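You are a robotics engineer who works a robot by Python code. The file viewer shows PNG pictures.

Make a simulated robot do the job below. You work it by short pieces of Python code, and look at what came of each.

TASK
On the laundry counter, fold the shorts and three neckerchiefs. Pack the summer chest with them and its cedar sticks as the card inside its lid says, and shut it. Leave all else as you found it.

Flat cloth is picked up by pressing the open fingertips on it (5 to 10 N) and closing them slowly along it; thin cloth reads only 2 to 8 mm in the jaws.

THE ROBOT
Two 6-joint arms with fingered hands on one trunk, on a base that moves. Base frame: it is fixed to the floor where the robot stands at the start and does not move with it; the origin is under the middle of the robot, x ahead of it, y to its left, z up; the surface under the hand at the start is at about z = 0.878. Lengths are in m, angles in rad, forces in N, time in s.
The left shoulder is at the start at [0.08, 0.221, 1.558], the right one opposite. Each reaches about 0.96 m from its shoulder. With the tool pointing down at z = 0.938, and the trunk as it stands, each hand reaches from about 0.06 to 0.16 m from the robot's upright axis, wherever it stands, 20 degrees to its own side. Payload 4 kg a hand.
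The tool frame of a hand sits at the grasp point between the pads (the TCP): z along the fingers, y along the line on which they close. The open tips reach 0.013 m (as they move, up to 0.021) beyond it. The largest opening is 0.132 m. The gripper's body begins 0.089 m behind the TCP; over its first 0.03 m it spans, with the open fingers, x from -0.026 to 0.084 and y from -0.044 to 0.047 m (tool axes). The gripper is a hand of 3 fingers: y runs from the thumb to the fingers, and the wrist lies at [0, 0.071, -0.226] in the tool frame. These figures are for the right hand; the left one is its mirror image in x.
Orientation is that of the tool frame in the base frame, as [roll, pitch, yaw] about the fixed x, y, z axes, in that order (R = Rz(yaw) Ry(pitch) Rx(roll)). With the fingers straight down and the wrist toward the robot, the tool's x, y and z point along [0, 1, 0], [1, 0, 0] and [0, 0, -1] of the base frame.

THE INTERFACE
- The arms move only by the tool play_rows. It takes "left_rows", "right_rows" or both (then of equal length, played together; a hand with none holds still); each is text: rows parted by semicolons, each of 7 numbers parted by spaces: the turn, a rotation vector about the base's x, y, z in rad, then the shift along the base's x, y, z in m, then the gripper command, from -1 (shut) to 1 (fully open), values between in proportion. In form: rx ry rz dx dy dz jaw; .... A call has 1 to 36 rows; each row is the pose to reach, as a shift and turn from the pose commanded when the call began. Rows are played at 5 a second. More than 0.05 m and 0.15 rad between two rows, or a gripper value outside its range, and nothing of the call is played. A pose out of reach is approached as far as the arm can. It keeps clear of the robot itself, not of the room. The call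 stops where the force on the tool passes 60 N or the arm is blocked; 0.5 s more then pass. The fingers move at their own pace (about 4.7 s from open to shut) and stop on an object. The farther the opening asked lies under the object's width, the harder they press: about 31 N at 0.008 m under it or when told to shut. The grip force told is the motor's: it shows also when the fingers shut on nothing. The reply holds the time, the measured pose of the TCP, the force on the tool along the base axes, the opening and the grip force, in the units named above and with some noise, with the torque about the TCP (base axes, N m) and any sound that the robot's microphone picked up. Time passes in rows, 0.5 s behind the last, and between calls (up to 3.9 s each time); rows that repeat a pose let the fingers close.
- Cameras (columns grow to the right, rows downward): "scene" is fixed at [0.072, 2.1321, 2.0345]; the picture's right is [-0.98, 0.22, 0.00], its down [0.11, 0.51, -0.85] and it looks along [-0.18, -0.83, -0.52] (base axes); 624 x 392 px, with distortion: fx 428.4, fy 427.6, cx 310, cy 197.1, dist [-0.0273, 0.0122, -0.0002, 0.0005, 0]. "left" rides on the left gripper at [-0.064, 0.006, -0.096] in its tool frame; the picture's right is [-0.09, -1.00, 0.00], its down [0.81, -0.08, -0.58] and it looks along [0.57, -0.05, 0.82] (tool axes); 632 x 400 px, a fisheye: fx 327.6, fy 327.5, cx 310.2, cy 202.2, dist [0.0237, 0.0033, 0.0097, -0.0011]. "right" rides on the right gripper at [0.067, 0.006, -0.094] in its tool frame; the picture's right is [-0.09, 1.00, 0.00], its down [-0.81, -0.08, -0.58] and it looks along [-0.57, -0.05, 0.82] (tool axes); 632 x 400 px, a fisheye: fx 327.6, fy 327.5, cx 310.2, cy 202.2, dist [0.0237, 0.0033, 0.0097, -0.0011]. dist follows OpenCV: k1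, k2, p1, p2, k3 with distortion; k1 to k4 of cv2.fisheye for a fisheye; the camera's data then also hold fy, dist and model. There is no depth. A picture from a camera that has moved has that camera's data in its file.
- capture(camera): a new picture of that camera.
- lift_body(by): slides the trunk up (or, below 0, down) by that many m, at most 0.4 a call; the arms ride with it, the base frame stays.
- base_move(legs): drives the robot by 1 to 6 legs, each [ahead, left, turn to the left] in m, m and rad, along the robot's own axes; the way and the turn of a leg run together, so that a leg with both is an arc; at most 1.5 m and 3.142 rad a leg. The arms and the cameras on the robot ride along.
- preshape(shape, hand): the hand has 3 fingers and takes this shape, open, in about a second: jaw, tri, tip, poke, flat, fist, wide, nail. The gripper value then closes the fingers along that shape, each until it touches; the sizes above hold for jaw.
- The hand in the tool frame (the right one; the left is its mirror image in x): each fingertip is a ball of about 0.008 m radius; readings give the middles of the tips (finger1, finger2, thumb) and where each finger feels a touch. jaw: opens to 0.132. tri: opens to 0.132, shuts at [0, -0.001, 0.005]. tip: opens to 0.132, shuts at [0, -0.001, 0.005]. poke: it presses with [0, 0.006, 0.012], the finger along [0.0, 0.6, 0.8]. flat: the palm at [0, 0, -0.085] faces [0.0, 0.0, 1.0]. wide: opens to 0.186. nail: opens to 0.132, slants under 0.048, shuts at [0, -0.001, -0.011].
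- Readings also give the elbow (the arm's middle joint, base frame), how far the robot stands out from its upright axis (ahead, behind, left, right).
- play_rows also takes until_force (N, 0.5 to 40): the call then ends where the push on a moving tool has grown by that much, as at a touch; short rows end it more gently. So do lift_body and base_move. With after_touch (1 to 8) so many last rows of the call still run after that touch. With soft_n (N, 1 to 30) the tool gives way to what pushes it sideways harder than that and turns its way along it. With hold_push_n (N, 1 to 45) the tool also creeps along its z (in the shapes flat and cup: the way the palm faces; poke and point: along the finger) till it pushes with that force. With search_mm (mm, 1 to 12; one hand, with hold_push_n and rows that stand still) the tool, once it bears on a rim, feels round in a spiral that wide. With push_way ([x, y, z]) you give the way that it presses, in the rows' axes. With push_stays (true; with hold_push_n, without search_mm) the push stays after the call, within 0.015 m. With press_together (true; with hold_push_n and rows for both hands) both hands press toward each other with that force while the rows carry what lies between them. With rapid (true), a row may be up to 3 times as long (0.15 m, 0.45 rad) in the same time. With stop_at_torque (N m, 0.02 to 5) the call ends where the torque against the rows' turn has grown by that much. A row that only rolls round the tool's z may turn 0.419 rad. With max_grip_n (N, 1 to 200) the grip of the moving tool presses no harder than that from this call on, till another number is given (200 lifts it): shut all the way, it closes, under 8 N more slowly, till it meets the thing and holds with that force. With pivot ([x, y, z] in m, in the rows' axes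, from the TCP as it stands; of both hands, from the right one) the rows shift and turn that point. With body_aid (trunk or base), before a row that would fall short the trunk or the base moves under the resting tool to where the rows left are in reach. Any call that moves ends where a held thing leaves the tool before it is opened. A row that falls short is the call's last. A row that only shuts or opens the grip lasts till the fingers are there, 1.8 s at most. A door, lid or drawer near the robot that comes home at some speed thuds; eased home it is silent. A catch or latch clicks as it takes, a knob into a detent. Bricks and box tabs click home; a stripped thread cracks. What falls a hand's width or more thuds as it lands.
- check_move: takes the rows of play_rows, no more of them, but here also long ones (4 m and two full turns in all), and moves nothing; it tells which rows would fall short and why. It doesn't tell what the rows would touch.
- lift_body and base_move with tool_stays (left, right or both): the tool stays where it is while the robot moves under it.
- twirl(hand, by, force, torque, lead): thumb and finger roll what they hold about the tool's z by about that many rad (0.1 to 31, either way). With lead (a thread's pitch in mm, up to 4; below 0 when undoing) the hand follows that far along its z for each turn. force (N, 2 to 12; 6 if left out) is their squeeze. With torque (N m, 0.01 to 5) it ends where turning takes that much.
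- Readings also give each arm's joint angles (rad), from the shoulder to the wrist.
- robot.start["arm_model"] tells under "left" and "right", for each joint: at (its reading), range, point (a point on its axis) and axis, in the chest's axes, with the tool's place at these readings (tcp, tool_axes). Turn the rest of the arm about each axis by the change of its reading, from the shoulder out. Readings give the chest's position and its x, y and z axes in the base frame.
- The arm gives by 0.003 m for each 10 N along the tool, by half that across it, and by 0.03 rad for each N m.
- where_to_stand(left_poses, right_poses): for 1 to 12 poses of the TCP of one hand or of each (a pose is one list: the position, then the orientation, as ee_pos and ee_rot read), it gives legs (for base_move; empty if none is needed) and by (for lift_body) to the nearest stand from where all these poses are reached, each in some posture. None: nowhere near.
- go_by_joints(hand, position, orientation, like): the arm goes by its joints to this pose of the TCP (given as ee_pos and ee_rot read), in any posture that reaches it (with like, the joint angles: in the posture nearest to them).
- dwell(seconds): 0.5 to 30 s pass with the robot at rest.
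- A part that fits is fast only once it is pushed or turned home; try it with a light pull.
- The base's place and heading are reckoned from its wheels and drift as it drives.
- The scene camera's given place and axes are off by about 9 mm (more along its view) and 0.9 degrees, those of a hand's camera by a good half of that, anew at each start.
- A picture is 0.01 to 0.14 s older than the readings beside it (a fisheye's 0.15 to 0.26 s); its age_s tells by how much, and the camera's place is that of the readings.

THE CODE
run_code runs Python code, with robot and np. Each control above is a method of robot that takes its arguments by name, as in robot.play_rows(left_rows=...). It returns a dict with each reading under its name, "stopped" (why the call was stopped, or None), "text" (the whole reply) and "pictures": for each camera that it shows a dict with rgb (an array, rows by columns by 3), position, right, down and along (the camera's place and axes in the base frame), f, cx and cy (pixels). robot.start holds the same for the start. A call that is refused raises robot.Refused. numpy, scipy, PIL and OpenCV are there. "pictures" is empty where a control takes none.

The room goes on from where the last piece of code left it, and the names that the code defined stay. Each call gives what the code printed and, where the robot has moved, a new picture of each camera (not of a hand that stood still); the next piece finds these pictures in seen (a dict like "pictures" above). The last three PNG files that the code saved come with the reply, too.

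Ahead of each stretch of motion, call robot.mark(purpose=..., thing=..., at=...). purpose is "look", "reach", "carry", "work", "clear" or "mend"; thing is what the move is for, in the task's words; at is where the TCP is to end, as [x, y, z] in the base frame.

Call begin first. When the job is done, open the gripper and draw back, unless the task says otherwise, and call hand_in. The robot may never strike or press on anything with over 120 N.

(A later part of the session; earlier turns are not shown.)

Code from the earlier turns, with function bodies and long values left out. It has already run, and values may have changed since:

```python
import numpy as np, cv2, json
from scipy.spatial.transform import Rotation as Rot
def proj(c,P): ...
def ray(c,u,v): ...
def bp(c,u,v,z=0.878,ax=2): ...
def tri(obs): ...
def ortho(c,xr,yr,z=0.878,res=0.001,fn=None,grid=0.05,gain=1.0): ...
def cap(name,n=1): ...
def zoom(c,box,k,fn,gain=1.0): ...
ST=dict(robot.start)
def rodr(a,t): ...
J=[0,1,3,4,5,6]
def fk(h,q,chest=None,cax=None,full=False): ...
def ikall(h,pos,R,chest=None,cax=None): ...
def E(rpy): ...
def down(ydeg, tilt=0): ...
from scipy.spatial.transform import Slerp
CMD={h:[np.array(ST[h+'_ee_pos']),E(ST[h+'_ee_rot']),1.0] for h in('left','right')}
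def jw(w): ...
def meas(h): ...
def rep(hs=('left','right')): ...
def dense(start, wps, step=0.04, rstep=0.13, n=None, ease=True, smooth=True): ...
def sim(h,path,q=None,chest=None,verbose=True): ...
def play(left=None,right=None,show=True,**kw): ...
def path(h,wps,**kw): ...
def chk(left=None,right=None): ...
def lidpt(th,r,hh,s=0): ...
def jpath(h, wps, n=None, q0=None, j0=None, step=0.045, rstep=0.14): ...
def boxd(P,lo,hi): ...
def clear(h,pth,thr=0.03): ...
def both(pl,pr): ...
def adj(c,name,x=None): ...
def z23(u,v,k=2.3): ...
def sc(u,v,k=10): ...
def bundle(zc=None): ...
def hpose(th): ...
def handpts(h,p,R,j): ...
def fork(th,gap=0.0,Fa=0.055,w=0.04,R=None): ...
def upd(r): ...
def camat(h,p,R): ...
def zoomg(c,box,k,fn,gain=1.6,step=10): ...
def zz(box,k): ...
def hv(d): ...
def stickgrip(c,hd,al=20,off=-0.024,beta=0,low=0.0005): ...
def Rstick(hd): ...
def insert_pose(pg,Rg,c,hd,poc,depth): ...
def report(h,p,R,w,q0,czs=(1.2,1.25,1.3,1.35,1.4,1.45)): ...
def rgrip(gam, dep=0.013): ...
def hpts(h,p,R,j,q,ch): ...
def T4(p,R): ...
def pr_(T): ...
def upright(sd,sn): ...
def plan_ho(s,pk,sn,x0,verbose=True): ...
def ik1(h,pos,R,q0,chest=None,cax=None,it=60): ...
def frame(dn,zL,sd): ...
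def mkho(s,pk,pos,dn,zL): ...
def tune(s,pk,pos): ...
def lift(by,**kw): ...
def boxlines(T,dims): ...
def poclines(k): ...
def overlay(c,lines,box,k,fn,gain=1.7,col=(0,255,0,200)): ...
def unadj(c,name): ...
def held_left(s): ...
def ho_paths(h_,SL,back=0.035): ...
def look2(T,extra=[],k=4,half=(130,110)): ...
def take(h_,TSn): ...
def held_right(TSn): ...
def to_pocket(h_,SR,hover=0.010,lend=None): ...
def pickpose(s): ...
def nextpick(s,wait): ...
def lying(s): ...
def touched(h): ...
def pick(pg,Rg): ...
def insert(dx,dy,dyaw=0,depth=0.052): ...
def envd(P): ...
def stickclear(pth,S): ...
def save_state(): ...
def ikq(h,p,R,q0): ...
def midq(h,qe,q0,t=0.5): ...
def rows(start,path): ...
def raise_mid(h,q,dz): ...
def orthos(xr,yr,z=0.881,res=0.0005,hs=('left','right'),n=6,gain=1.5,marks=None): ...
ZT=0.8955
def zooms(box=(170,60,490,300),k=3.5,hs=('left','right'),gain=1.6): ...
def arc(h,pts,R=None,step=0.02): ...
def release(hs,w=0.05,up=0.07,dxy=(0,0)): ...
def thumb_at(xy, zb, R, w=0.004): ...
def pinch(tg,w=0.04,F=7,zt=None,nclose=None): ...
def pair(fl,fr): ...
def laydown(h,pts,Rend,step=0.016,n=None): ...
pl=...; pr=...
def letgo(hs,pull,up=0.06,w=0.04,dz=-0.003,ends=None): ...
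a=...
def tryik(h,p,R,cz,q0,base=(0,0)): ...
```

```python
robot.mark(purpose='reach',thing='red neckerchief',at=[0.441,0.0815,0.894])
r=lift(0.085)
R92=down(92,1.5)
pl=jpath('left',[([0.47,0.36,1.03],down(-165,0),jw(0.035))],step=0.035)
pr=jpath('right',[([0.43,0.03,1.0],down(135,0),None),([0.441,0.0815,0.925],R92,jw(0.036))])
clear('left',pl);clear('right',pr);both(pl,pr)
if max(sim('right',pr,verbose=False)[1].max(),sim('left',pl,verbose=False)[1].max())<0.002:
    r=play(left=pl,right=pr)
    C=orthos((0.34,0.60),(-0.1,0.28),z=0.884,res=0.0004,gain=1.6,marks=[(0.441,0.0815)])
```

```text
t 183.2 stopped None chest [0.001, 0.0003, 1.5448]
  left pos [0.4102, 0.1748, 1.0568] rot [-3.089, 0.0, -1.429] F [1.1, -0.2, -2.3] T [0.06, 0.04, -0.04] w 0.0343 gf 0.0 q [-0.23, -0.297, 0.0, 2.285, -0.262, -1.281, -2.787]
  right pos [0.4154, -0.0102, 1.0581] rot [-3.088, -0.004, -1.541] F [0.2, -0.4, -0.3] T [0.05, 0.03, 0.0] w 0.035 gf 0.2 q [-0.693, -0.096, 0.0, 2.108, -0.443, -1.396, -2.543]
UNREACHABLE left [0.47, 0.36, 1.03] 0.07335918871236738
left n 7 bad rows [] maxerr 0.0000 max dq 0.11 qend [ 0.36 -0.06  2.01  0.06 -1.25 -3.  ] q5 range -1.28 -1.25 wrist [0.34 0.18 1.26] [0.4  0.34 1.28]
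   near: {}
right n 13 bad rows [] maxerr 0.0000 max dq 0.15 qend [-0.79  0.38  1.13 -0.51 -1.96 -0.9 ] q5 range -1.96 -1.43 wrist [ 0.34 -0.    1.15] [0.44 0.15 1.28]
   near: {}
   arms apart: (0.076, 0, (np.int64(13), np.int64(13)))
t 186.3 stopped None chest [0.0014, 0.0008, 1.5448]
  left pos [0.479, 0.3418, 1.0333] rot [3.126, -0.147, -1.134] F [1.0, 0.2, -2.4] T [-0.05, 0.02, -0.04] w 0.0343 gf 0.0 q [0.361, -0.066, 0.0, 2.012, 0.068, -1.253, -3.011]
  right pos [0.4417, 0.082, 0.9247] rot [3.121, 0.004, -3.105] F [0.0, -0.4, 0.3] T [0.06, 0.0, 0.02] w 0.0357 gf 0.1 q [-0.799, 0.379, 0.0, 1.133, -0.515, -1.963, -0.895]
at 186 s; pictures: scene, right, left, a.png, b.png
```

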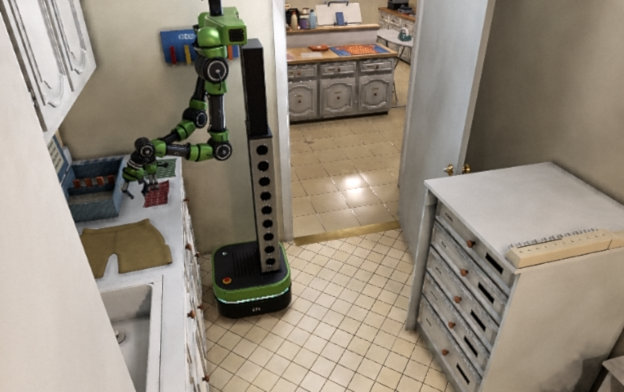

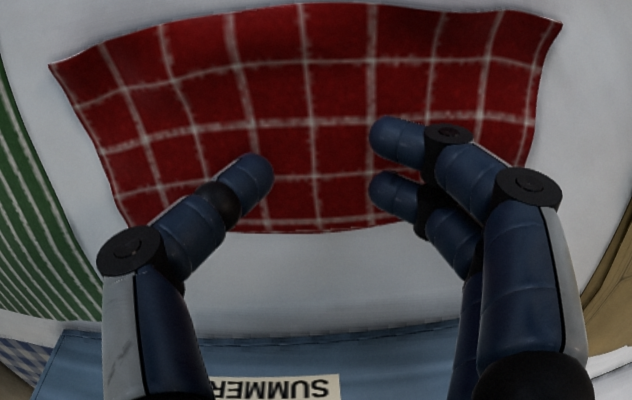

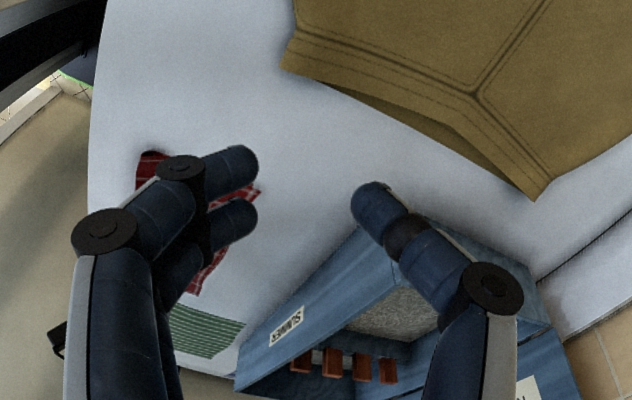

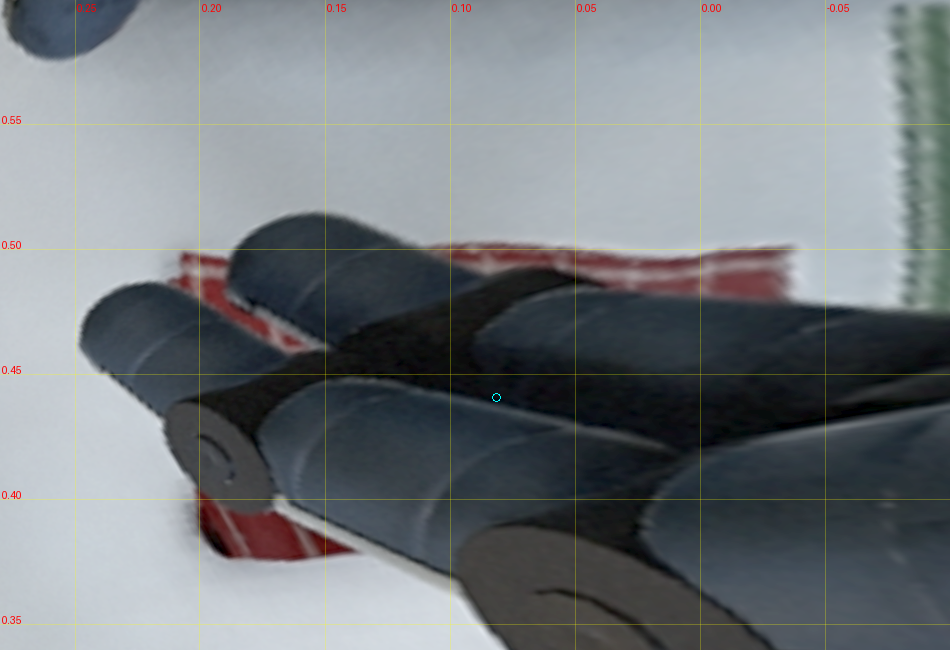

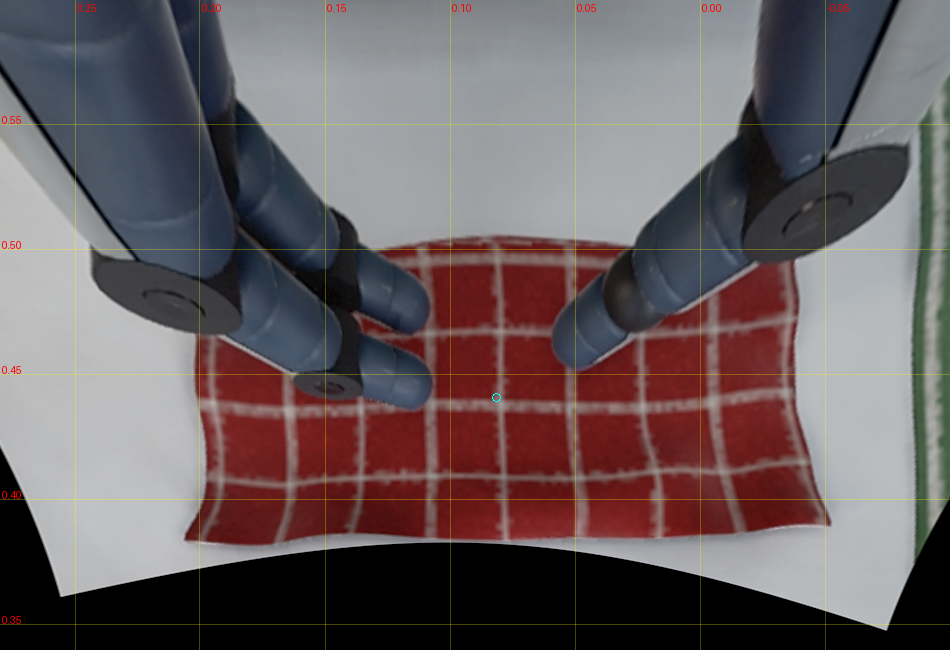

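```python
r=pinch({'right':((0.444,0.080),down(91,1.5))},w=0.036,zt=ZT+0.001)
def leanx(R,deg): return rodr([0,1,0],np.radians(-deg))@R   # hand leans toward the robot
pr=laydown('right',[[0.444,0.080,0.915],[0.446,0.080,0.945]],leanx(down(91,0),6),step=0.018)
sim('right',pr)
robot.mark(purpose='work',thing='red neckerchief',at=[0.46,0.08,1.03])
r=play(right=pr)
C=zooms(box=(0,0,632,400),k=2,hs=('right',))
S=adj(cap('scene',8),'scene');zoom(S,(110,150,190,220),13,'c.png',1.3)
```

```text
t 191.4 stopped None chest [0.0006, 0.0009, 1.5448]
  right pos [0.4445, 0.0815, 0.8899] rot [3.11, 0.002, -3.121] F [-1.2, 1.1, 7.6] T [0.02, 0.02, 0.03] w 0.0069 gf 31.2 q [-0.789, 0.412, 0.0, 0.979, -0.483, -1.855, -0.827]
right [[0.0122, 0.0064, 0.0026], [-0.0121, 0.0016, 0.0014], [0.0001, -0.003, -0.001]] None
right n 5 bad rows [] maxerr 0.0002 max dq 0.07 qend [-0.82  0.34  1.24 -0.59 -2.   -0.86] q5 range -2.0 -1.88 wrist [0.42 0.15 1.12] [0.44 0.15 1.17]
t 193.1 stopped None chest [0.0015, 0.0008, 1.5448]
  right pos [0.4453, 0.0789, 0.9421] rot [-3.136, 0.105, -3.125] F [0.5, 0.0, -0.5] T [-0.05, 0.06, -0.01] w 0.0057 gf 31.0 q [-0.829, 0.339, 0.0, 1.236, -0.585, -2.0, -0.85]
at 194 s; pictures: scene, right, a.png, c.png
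```

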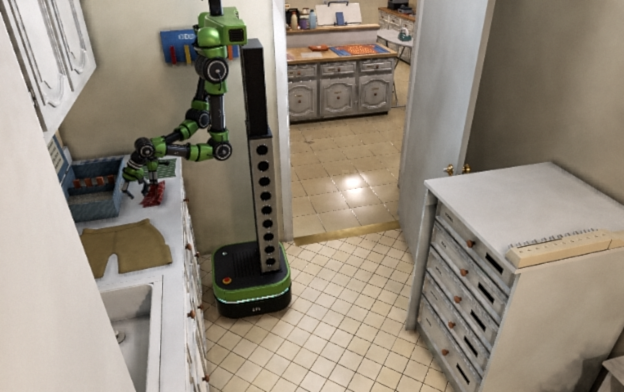

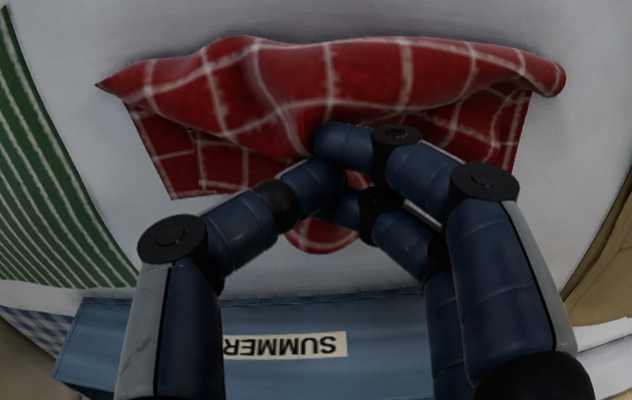

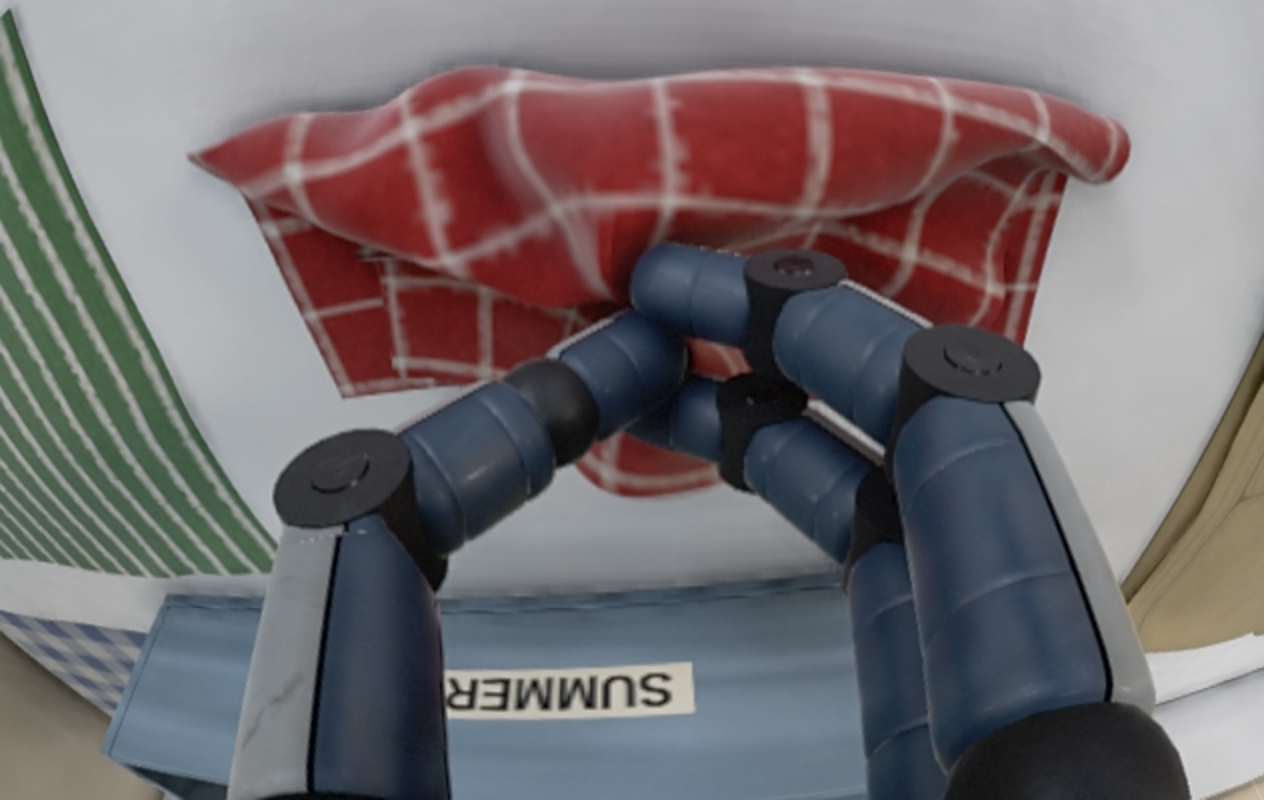

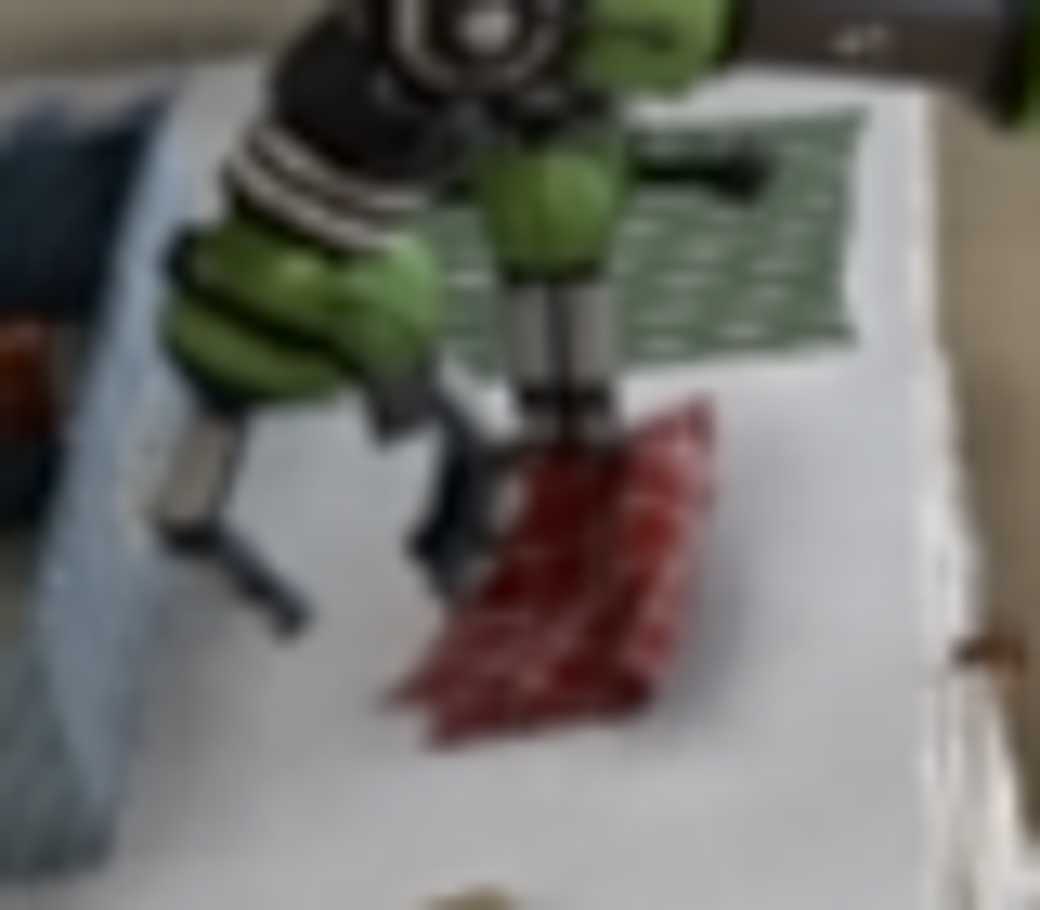

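```python
robot.mark(purpose='mend',thing='red neckerchief',at=[0.444,0.080,0.894])
pr=laydown('right',[[0.443,0.080,0.92],[0.441,0.080,0.8945]],down(91,1.5),step=0.014)
r=play(right=pr,show=False)
p,R,j=CMD['right']
r=play(right=[(p,R,jw(x)) for x in(0.008,0.014,0.02,0.026,0.032,0.038,0.044,0.048)],hold_push_n=3,show=False)
p,R,j=CMD['right']
r=play(right=laydown('right',[[p[0],p[1],0.915],[0.447,0.075,0.95]],leanx(down(96,0),6),step=0.02))
C=orthos((0.34,0.60),(-0.1,0.28),z=0.884,res=0.0004,gain=1.6,hs=('right',))
S=adj(cap('scene',8),'scene');zoom(S,(110,150,190,220),13,'c.png',1.3)
```

```text
t 200.5 stopped None chest [0.0014, 0.0008, 1.5448]
  right pos [0.4467, 0.0738, 0.948] rot [-3.136, 0.098, -3.035] F [-0.2, 0.4, -0.3] T [-0.09, -0.03, -0.01] w 0.0467 gf 0.1 q [-0.824, 0.314, 0.0, 1.288, -0.623, -1.974, -0.958]
at 200 s; pictures: scene, right, a.png, c.png
```

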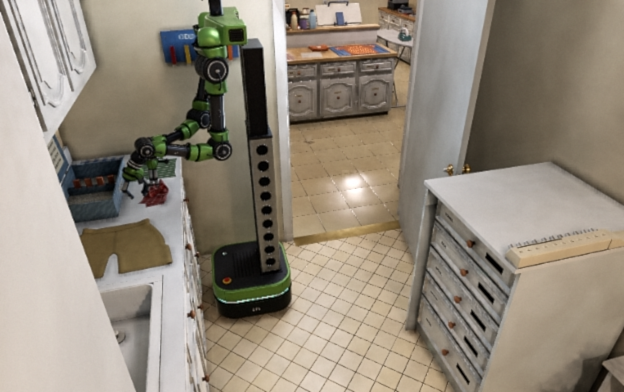

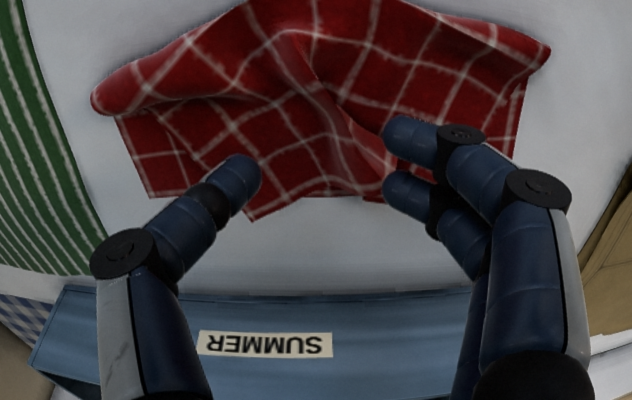

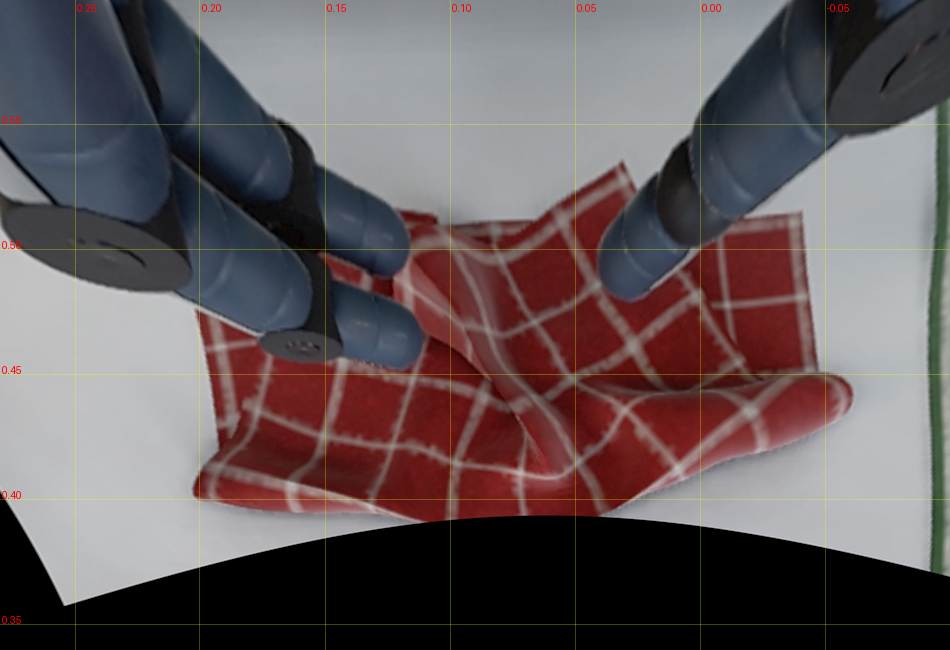

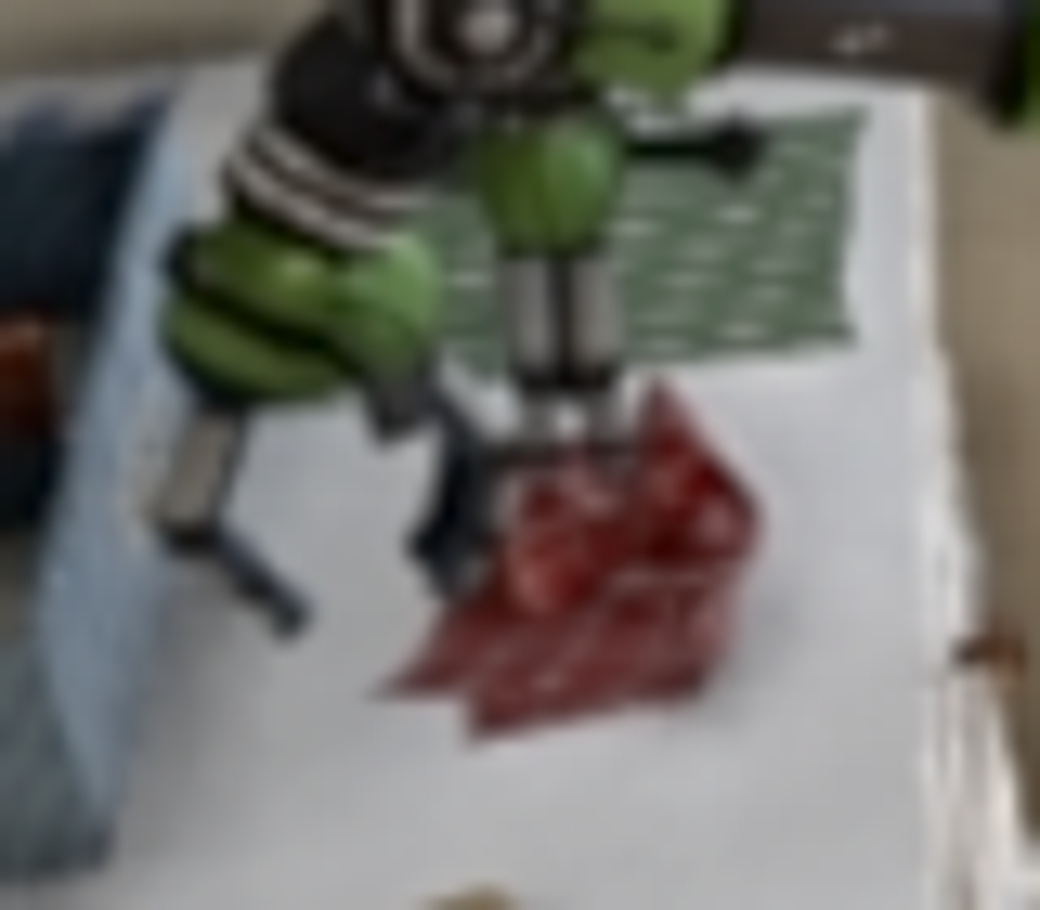

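```python
import inspect
rep()
cs=orthos((0.30,0.66),(-0.40,0.30),z=0.883,res=0.0007)
sc=cap('scene',6); zoom(sc,(170,60,490,300),3.5,'c.png',1.3)
```

```text
t 200.5 stopped None chest [0.0014, 0.0008, 1.5448]
  left pos [0.4791, 0.3419, 1.0334] rot [3.126, -0.147, -1.134] F [0.6, 0.2, -2.2] T [-0.04, -0.04, -0.04] w 0.0343 gf 0.0 q [0.361, -0.066, 0.0, 2.012, 0.068, -1.253, -3.011]
  right pos [0.4467, 0.0738, 0.948] rot [-3.136, 0.098, -3.035] F [-0.2, 0.4, -0.3] T [-0.09, -0.03, -0.01] w 0.0467 gf 0.1 q [-0.824, 0.314, 0.0, 1.288, -0.623, -1.974, -0.958]
at 200 s; pictures: a.png, b.png, c.png
```

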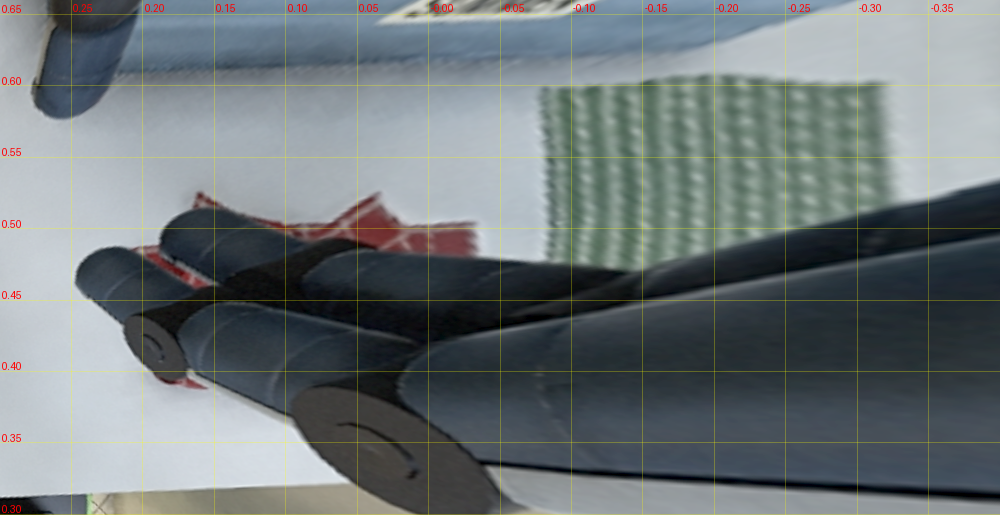

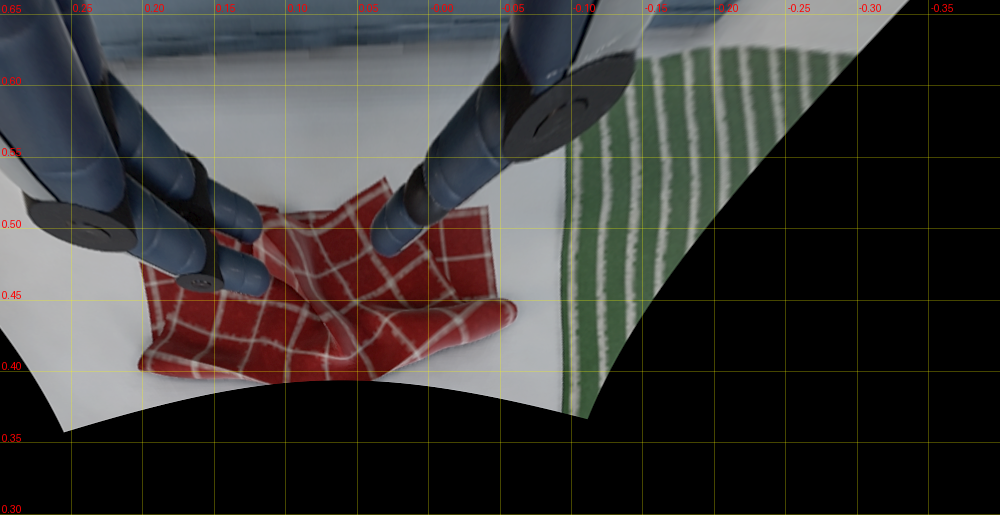

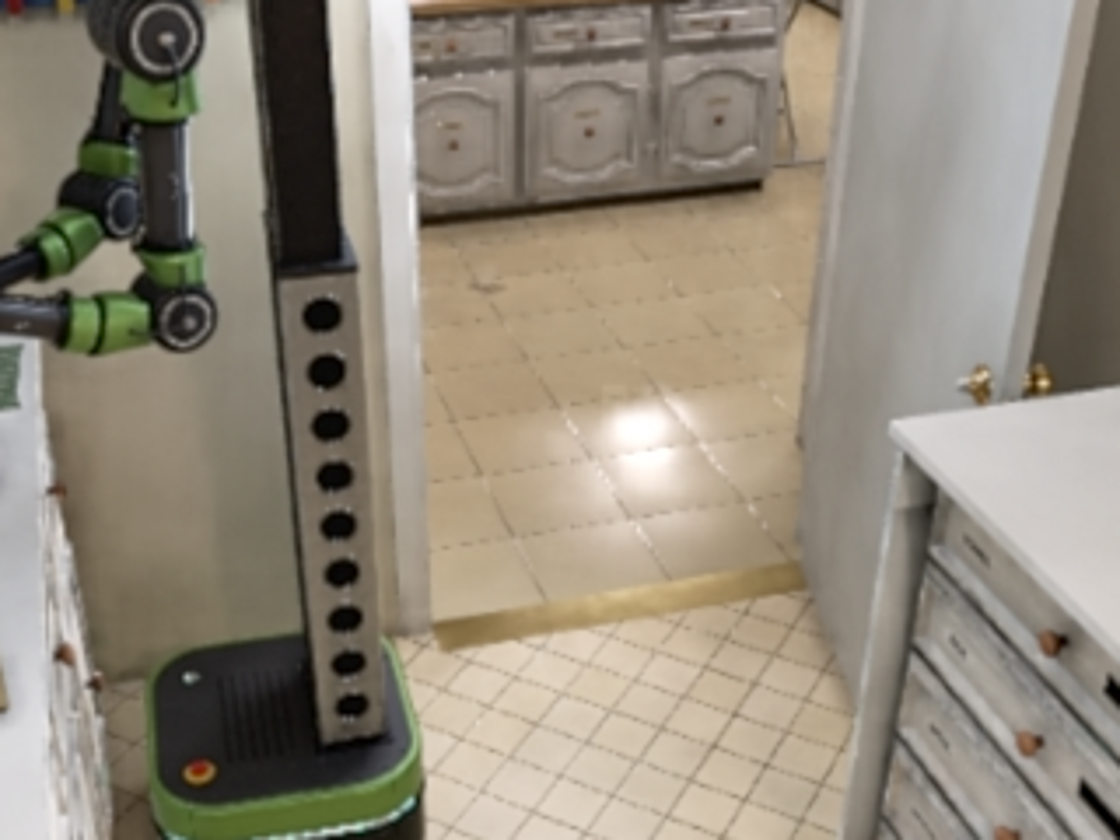

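```python
zoom(sc,(0,90,240,330),4,'c.png',1.2)
zoom(cs['right'],(0,0,632,400),2,'b.png',1.5); zoom(cs['left'],(0,0,632,400),2,'a.png',1.5)
```

```text
at 200 s; pictures: c.png, b.png, a.png
```

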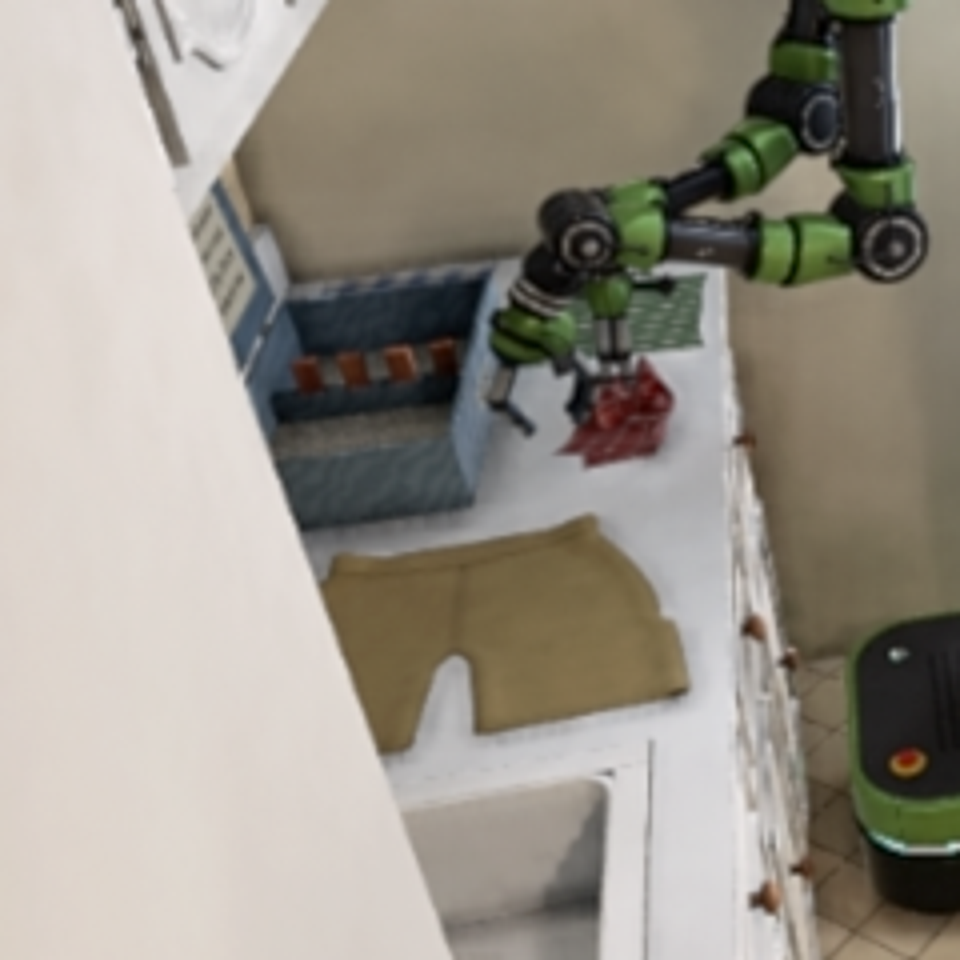

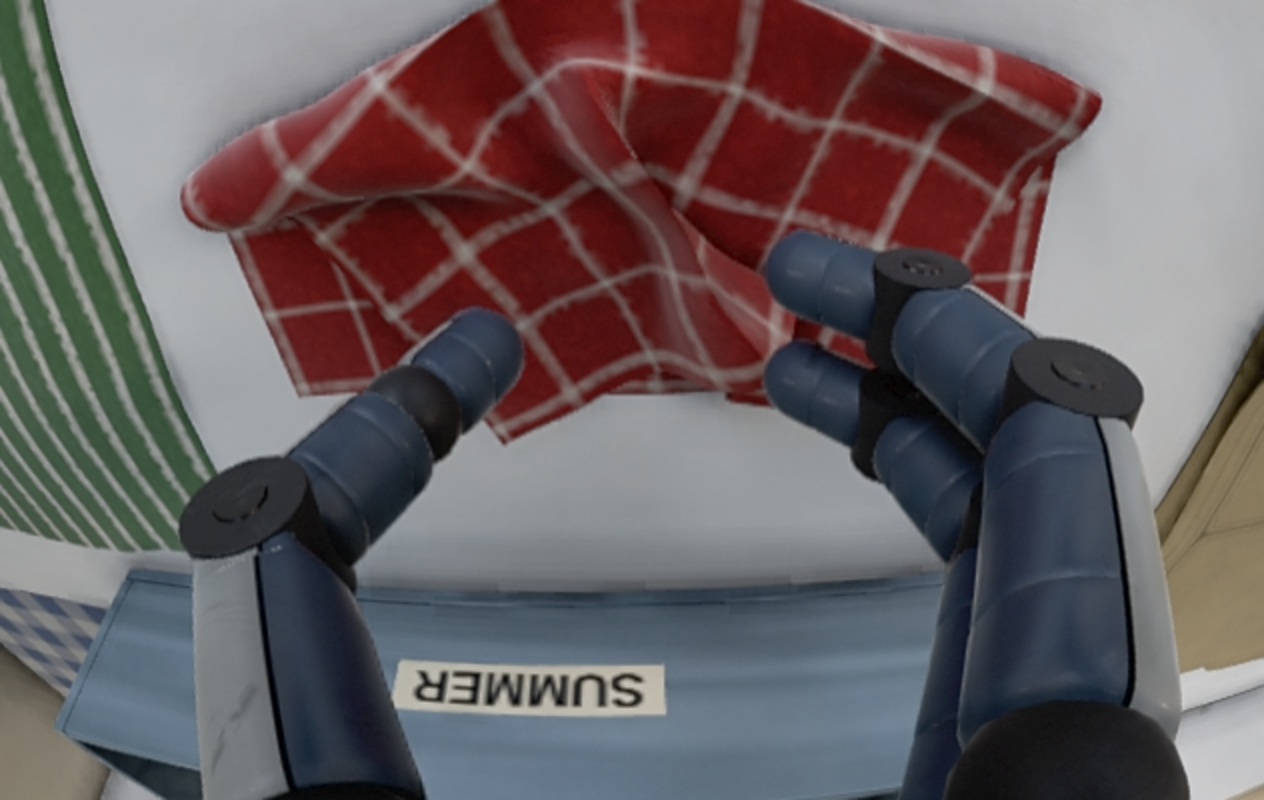

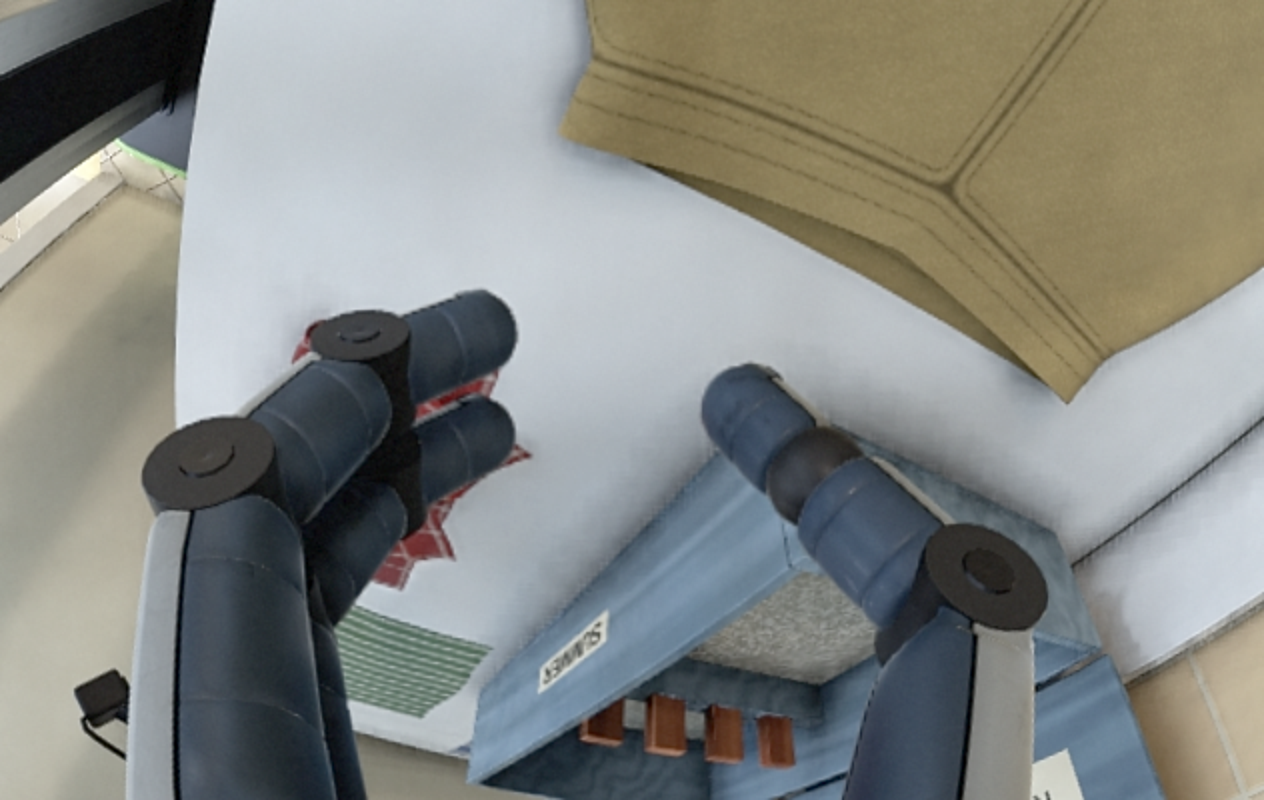

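```python
c=cs['right'];print(c['position'])
ortho(c,(0.37,0.56),(-0.08,0.23),z=0.895,res=0.00027,fn='a.png',grid=0.02,gain=1.7)
zoom(sc,(130,165,185,215),18,'b.png',1.3)
qL=np.array(ST['left_joint angles']);qR=np.array(ST['right_joint angles'])
for cz in (1.5448,1.585):
    print('cz',cz)
    for yw in (181,195,205): print(' R',yw,tryik('right',[0.42,-0.015,0.895],down(yw),cz,qR))
    for yw in (-172,-180): print(' L',yw,tryik('left',[0.40,0.17,0.895],down(yw),cz,qL))
    for p in ([0.45,0.185,0.895],[0.45,0.10,1.0],[0.45,-0.03,0.905]):
        for yw in (90,100,110): print(' R2',p,yw,tryik('right',p,down(yw),cz,qR))
print(robot.start['arm_model']['right'])
```

```text
[0.3782 0.0697 1.045 ]
cz 1.5448
 R 181 [-0.65, -0.11, 1.65, -0.47, -1.0, -2.37]
 R 195 [-0.6, -0.13, 1.67, -0.28, -0.9, -2.7]
 R 205 [-0.57, -0.14, 1.68, -0.11, -0.85, -2.97]
 L -172 [-0.24, -0.32, 1.84, -0.31, -0.88, -2.65]
 L -180 [-0.2, -0.33, 1.85, -0.17, -0.84, -2.87]
 R2 [0.45, 0.185, 0.895] 90 -
 R2 [0.45, 0.185, 0.895] 100 -
 R2 [0.45, 0.185, 0.895] 110 -
 R2 [0.45, 0.1, 1.0] 90 -
 R2 [0.45, 0.1, 1.0] 100 -
 R2 [0.45, 0.1, 1.0] 110 [-0.84, 0.38, 1.34, -0.67, -2.0, -1.28]
 R2 [0.45, -0.03, 0.905] 90 [-0.62, 0.21, 1.32, -0.59, -1.91, -1.05]
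 R2 [0.45, -0.03, 0.905] 100 [-0.63, 0.17, 1.36, -0.64, -1.83, -1.19]
 R2 [0.45, -0.03, 0.905] 110 [-0.64, 0.14, 1.4, -0.67, -1.73, -1.33]
cz 1.585
 R 181 [-0.65, -0.09, 1.51, -0.51, -0.9, -2.3]
 R 195 [-0.6, -0.11, 1.53, -0.31, -0.78, -2.65]
 R 205 [-0.57, -0.12, 1.54, -0.13, -0.74, -2.95]
 L -172 [-0.24, -0.3, 1.7, -0.35, -0.77, -2.6]
 L -180 [-0.2, -0.3, 1.71, -0.19, -0.73, -2.84]
 R2 [0.45, 0.185, 0.895] 90 -
 R2 [0.45, 0.185, 0.895] 100 -
 R2 [0.45, 0.185, 0.895] 110 -
 R2 [0.45, 0.1, 1.0] 90 -
 R2 [0.45, 0.1, 1.0] 100 [-0.83, 0.42, 1.17, -0.59, -1.99, -1.05]
 R2 [0.45, 0.1, 1.0] 110 [-0.84, 0.39, 1.22, -0.64, -1.91, -1.2]
 R2 [0.45, -0.03, 0.905] 90 [-0.62, 0.23, 1.16, -0.57, -1.8, -0.97]
 R2 [0.45, -0.03, 0.905] 100 [-0.63, 0.2, 1.21, -0.62, -1.72, -1.11]
 R2 [0.45, -0.03, 0.905] 110 [-0.64, 0.17, 1.25, -0.66, -1.64, -1.25]
{'at': [0.03002, 0.84073, 0.0, 0.4749, -0.02199, -2.01236, -0.02985], 'range': [[-1.8675, 1.8675], [-1.15192, 2.16421], [0.0, 0.0], [0.03491, 2.56563], [-2.86234, 2.86234], [-2.00713, 2.00713], [-3.00197, 3.00197]], 'point': [[0.0773, -0.2208, 0.1027], [0.0775, -0.2208, -0.0009], [0.1614, -0.2233, -0.0758], [0.3824, -0.23, -0.2222], [0.4788, -0.2329, -0.2864], [0.7039, -0.2396, -0.3448], [0.659, -0.2397, -0.3985]], 'axis': [[0.0016, 0.0, -1.0], [-0.0301, -0.9995, 0.0], [0.0, 0.0, 0.0], [-0.0301, -0.9995, 0.0], [0.9676, -0.0291, -0.2509], [-0.0245, -0.9995, 0.0213], [-0.6407, -0.0006, -0.7678]], 'slides': [False, False, False, False, False, False, False], 'tcp': [0.6338, -0.24, -0.5706], 'tool_axes': [[0.0017, 1.0, -0.0022], [1.0, -0.0016, 0.0027], [0.0027, -0.0022, -1.0]]}
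at 200 s; pictures: a.png, b.png
```

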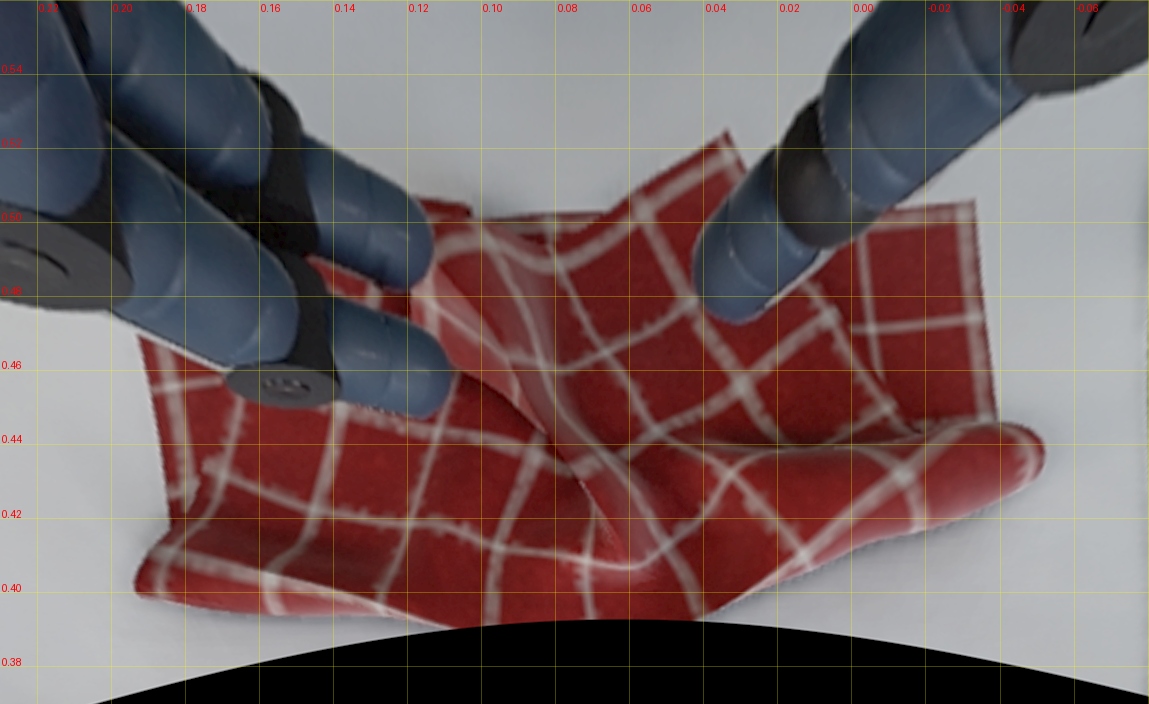

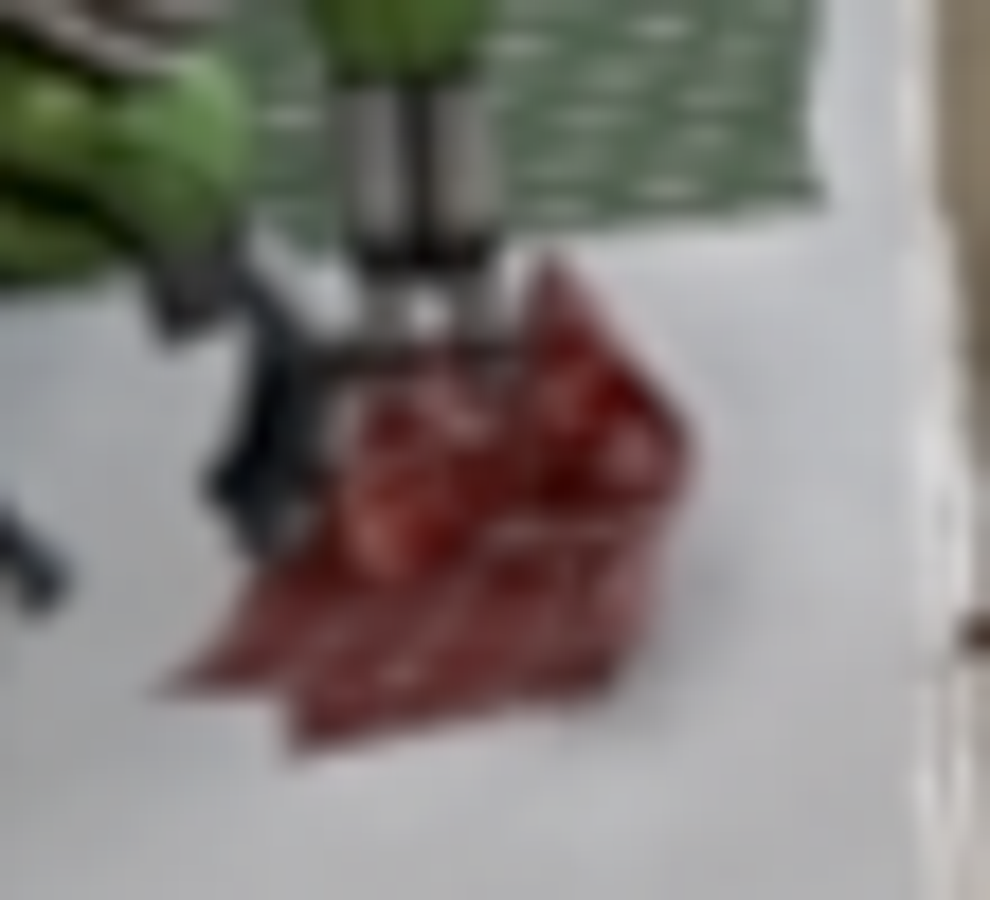

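```python
for k in ST:
    if 'tips' in k or 'stand' in k or 'out' in k: print(k,ST[k])
for cz in (1.5448,1.585):
    print('cz',cz)
    for yw in (155,160,165): print(' R',yw,tryik('right',[0.485,-0.306,0.895],down(yw),cz,[-0.,0,0,1.6,0,-1,-2.8]),tryik('right',[0.485,-0.296,1.03],down(yw),cz,[-0.,0,0,1.6,0,-1,-2.8]),tryik('right',[0.40,-0.28,0.905],down(yw,-20),cz,[-0.,0,0,1.6,0,-1,-2.8]))
    for yw in (170,182): print(' L',yw,tryik('left',[0.478,-0.1165,0.895],down(yw),cz,qL),tryik('left',[0.478,-0.1165,1.03],down(yw),cz,qL),tryik('left',[0.40,-0.1165,0.905],down(yw,-20),cz,qL))
    for p,t in (([0.46,-0.09,0.895],0),([0.46,-0.15,0.98],0),([0.46,-0.31,0.905],25)):
        for yw in (80,90): print(' R2',p,yw,tryik('right',p,down(yw,t),cz,qR))
c=adj(cap('left',6),'left');ortho(c,(0.33,0.66),(-0.40,-0.03),z=0.881,res=0.0005,fn='a.png',gain=1.3)
```

```text
left_fingertips [[-0.0126, 0.0251, 0.0051], [0.0124, 0.0245, 0.0053], [-0.0005, -0.0269, 0.0045]]
right_fingertips [[0.0118, 0.0316, 0.0049], [-0.0118, 0.0323, 0.0052], [-0.0006, -0.0316, 0.004]]
stands out [0.54, 0.29, 0.44, 0.32]
left joints allow a turn about the tool's z of [0.0, -1.571]
right joints allow a turn about the tool's z of [0.0, -2.094]
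cz 1.5448
 R 155 [0.16, -0.09, 1.63, -0.23, -0.88, -2.78] [0.13, -0.07, 2.01, -0.2, -1.27, -2.84] [-0.01, -0.48, 1.86, -0.82, -0.53, -2.16]
 R 160 [0.18, -0.09, 1.64, -0.15, -0.86, -2.91] [0.15, -0.07, 2.01, -0.13, -1.26, -2.95] [0.05, -0.49, 1.87, -0.65, -0.43, -2.39]
 R 165 - - [0.12, -0.5, 1.87, -0.36, -0.36, -2.73]
 L 170 [-0.78, 0.24, 1.25, -0.47, -0.94, -2.36] [-0.78, 0.24, 1.64, -0.39, -1.3, -2.54] [-1.05, -0.04, 1.5, -0.99, -0.92, -1.86]
 L 182 [-0.8, 0.27, 1.2, -0.59, -1.04, -2.11] [-0.8, 0.26, 1.61, -0.51, -1.38, -2.33] [-1.09, 0.03, 1.42, -1.05, -1.13, -1.7]
 R2 [0.46, -0.09, 0.895] 80 [-0.47, 0.17, 1.33, -0.57, -1.91, -1.01]
 R2 [0.46, -0.09, 0.895] 90 [-0.49, 0.14, 1.37, -0.63, -1.83, -1.15]
 R2 [0.46, -0.15, 0.98] 80 -
 R2 [0.46, -0.15, 0.98] 90 [-0.36, 0.07, 1.71, -0.71, -1.96, -1.43]
 R2 [0.46, -0.31, 0.905] 80 [0.31, 0.03, 1.56, -0.26, -1.56, -1.71]
 R2 [0.46, -0.31, 0.905] 90 [0.31, 0.05, 1.54, -0.25, -1.51, -1.87]
cz 1.585
 R 155 [0.16, -0.07, 1.49, -0.26, -0.76, -2.74] [0.13, -0.09, 1.91, -0.21, -1.16, -2.82] [-0.01, -0.44, 1.72, -0.98, -0.47, -1.98]
 R 160 [0.18, -0.07, 1.5, -0.16, -0.74, -2.89] [0.15, -0.1, 1.92, -0.14, -1.14, -2.93] [0.05, -0.45, 1.72, -0.83, -0.35, -2.19]
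 R 165 - - [0.12, -0.46, 1.73, -0.5, -0.26, -2.58]
 L 170 [-0.78, 0.27, 1.08, -0.53, -0.82, -2.28] [-0.78, 0.22, 1.54, -0.4, -1.19, -2.5] [-1.05, -0.01, 1.34, -1.08, -0.86, -1.72]
 L 182 [-0.8, 0.3, 1.03, -0.64, -0.93, -2.02] [-0.8, 0.25, 1.51, -0.52, -1.29, -2.28] [-1.09, 0.07, 1.26, -1.1, -1.07, -1.57]
 R2 [0.46, -0.09, 0.895] 80 [-0.47, 0.2, 1.17, -0.55, -1.8, -0.93]
 R2 [0.46, -0.09, 0.895] 90 [-0.49, 0.17, 1.21, -0.61, -1.73, -1.07]
 R2 [0.46, -0.15, 0.98] 80 [-0.34, 0.09, 1.56, -0.65, -1.96, -1.21]
 R2 [0.46, -0.15, 0.98] 90 [-0.36, 0.06, 1.6, -0.68, -1.87, -1.35]
 R2 [0.46, -0.31, 0.905] 80 [0.31, 0.05, 1.42, -0.26, -1.44, -1.68]
 R2 [0.46, -0.31, 0.905] 90 [0.31, 0.07, 1.4, -0.25, -1.39, -1.84]
at 200 s; pictures: a.png
```

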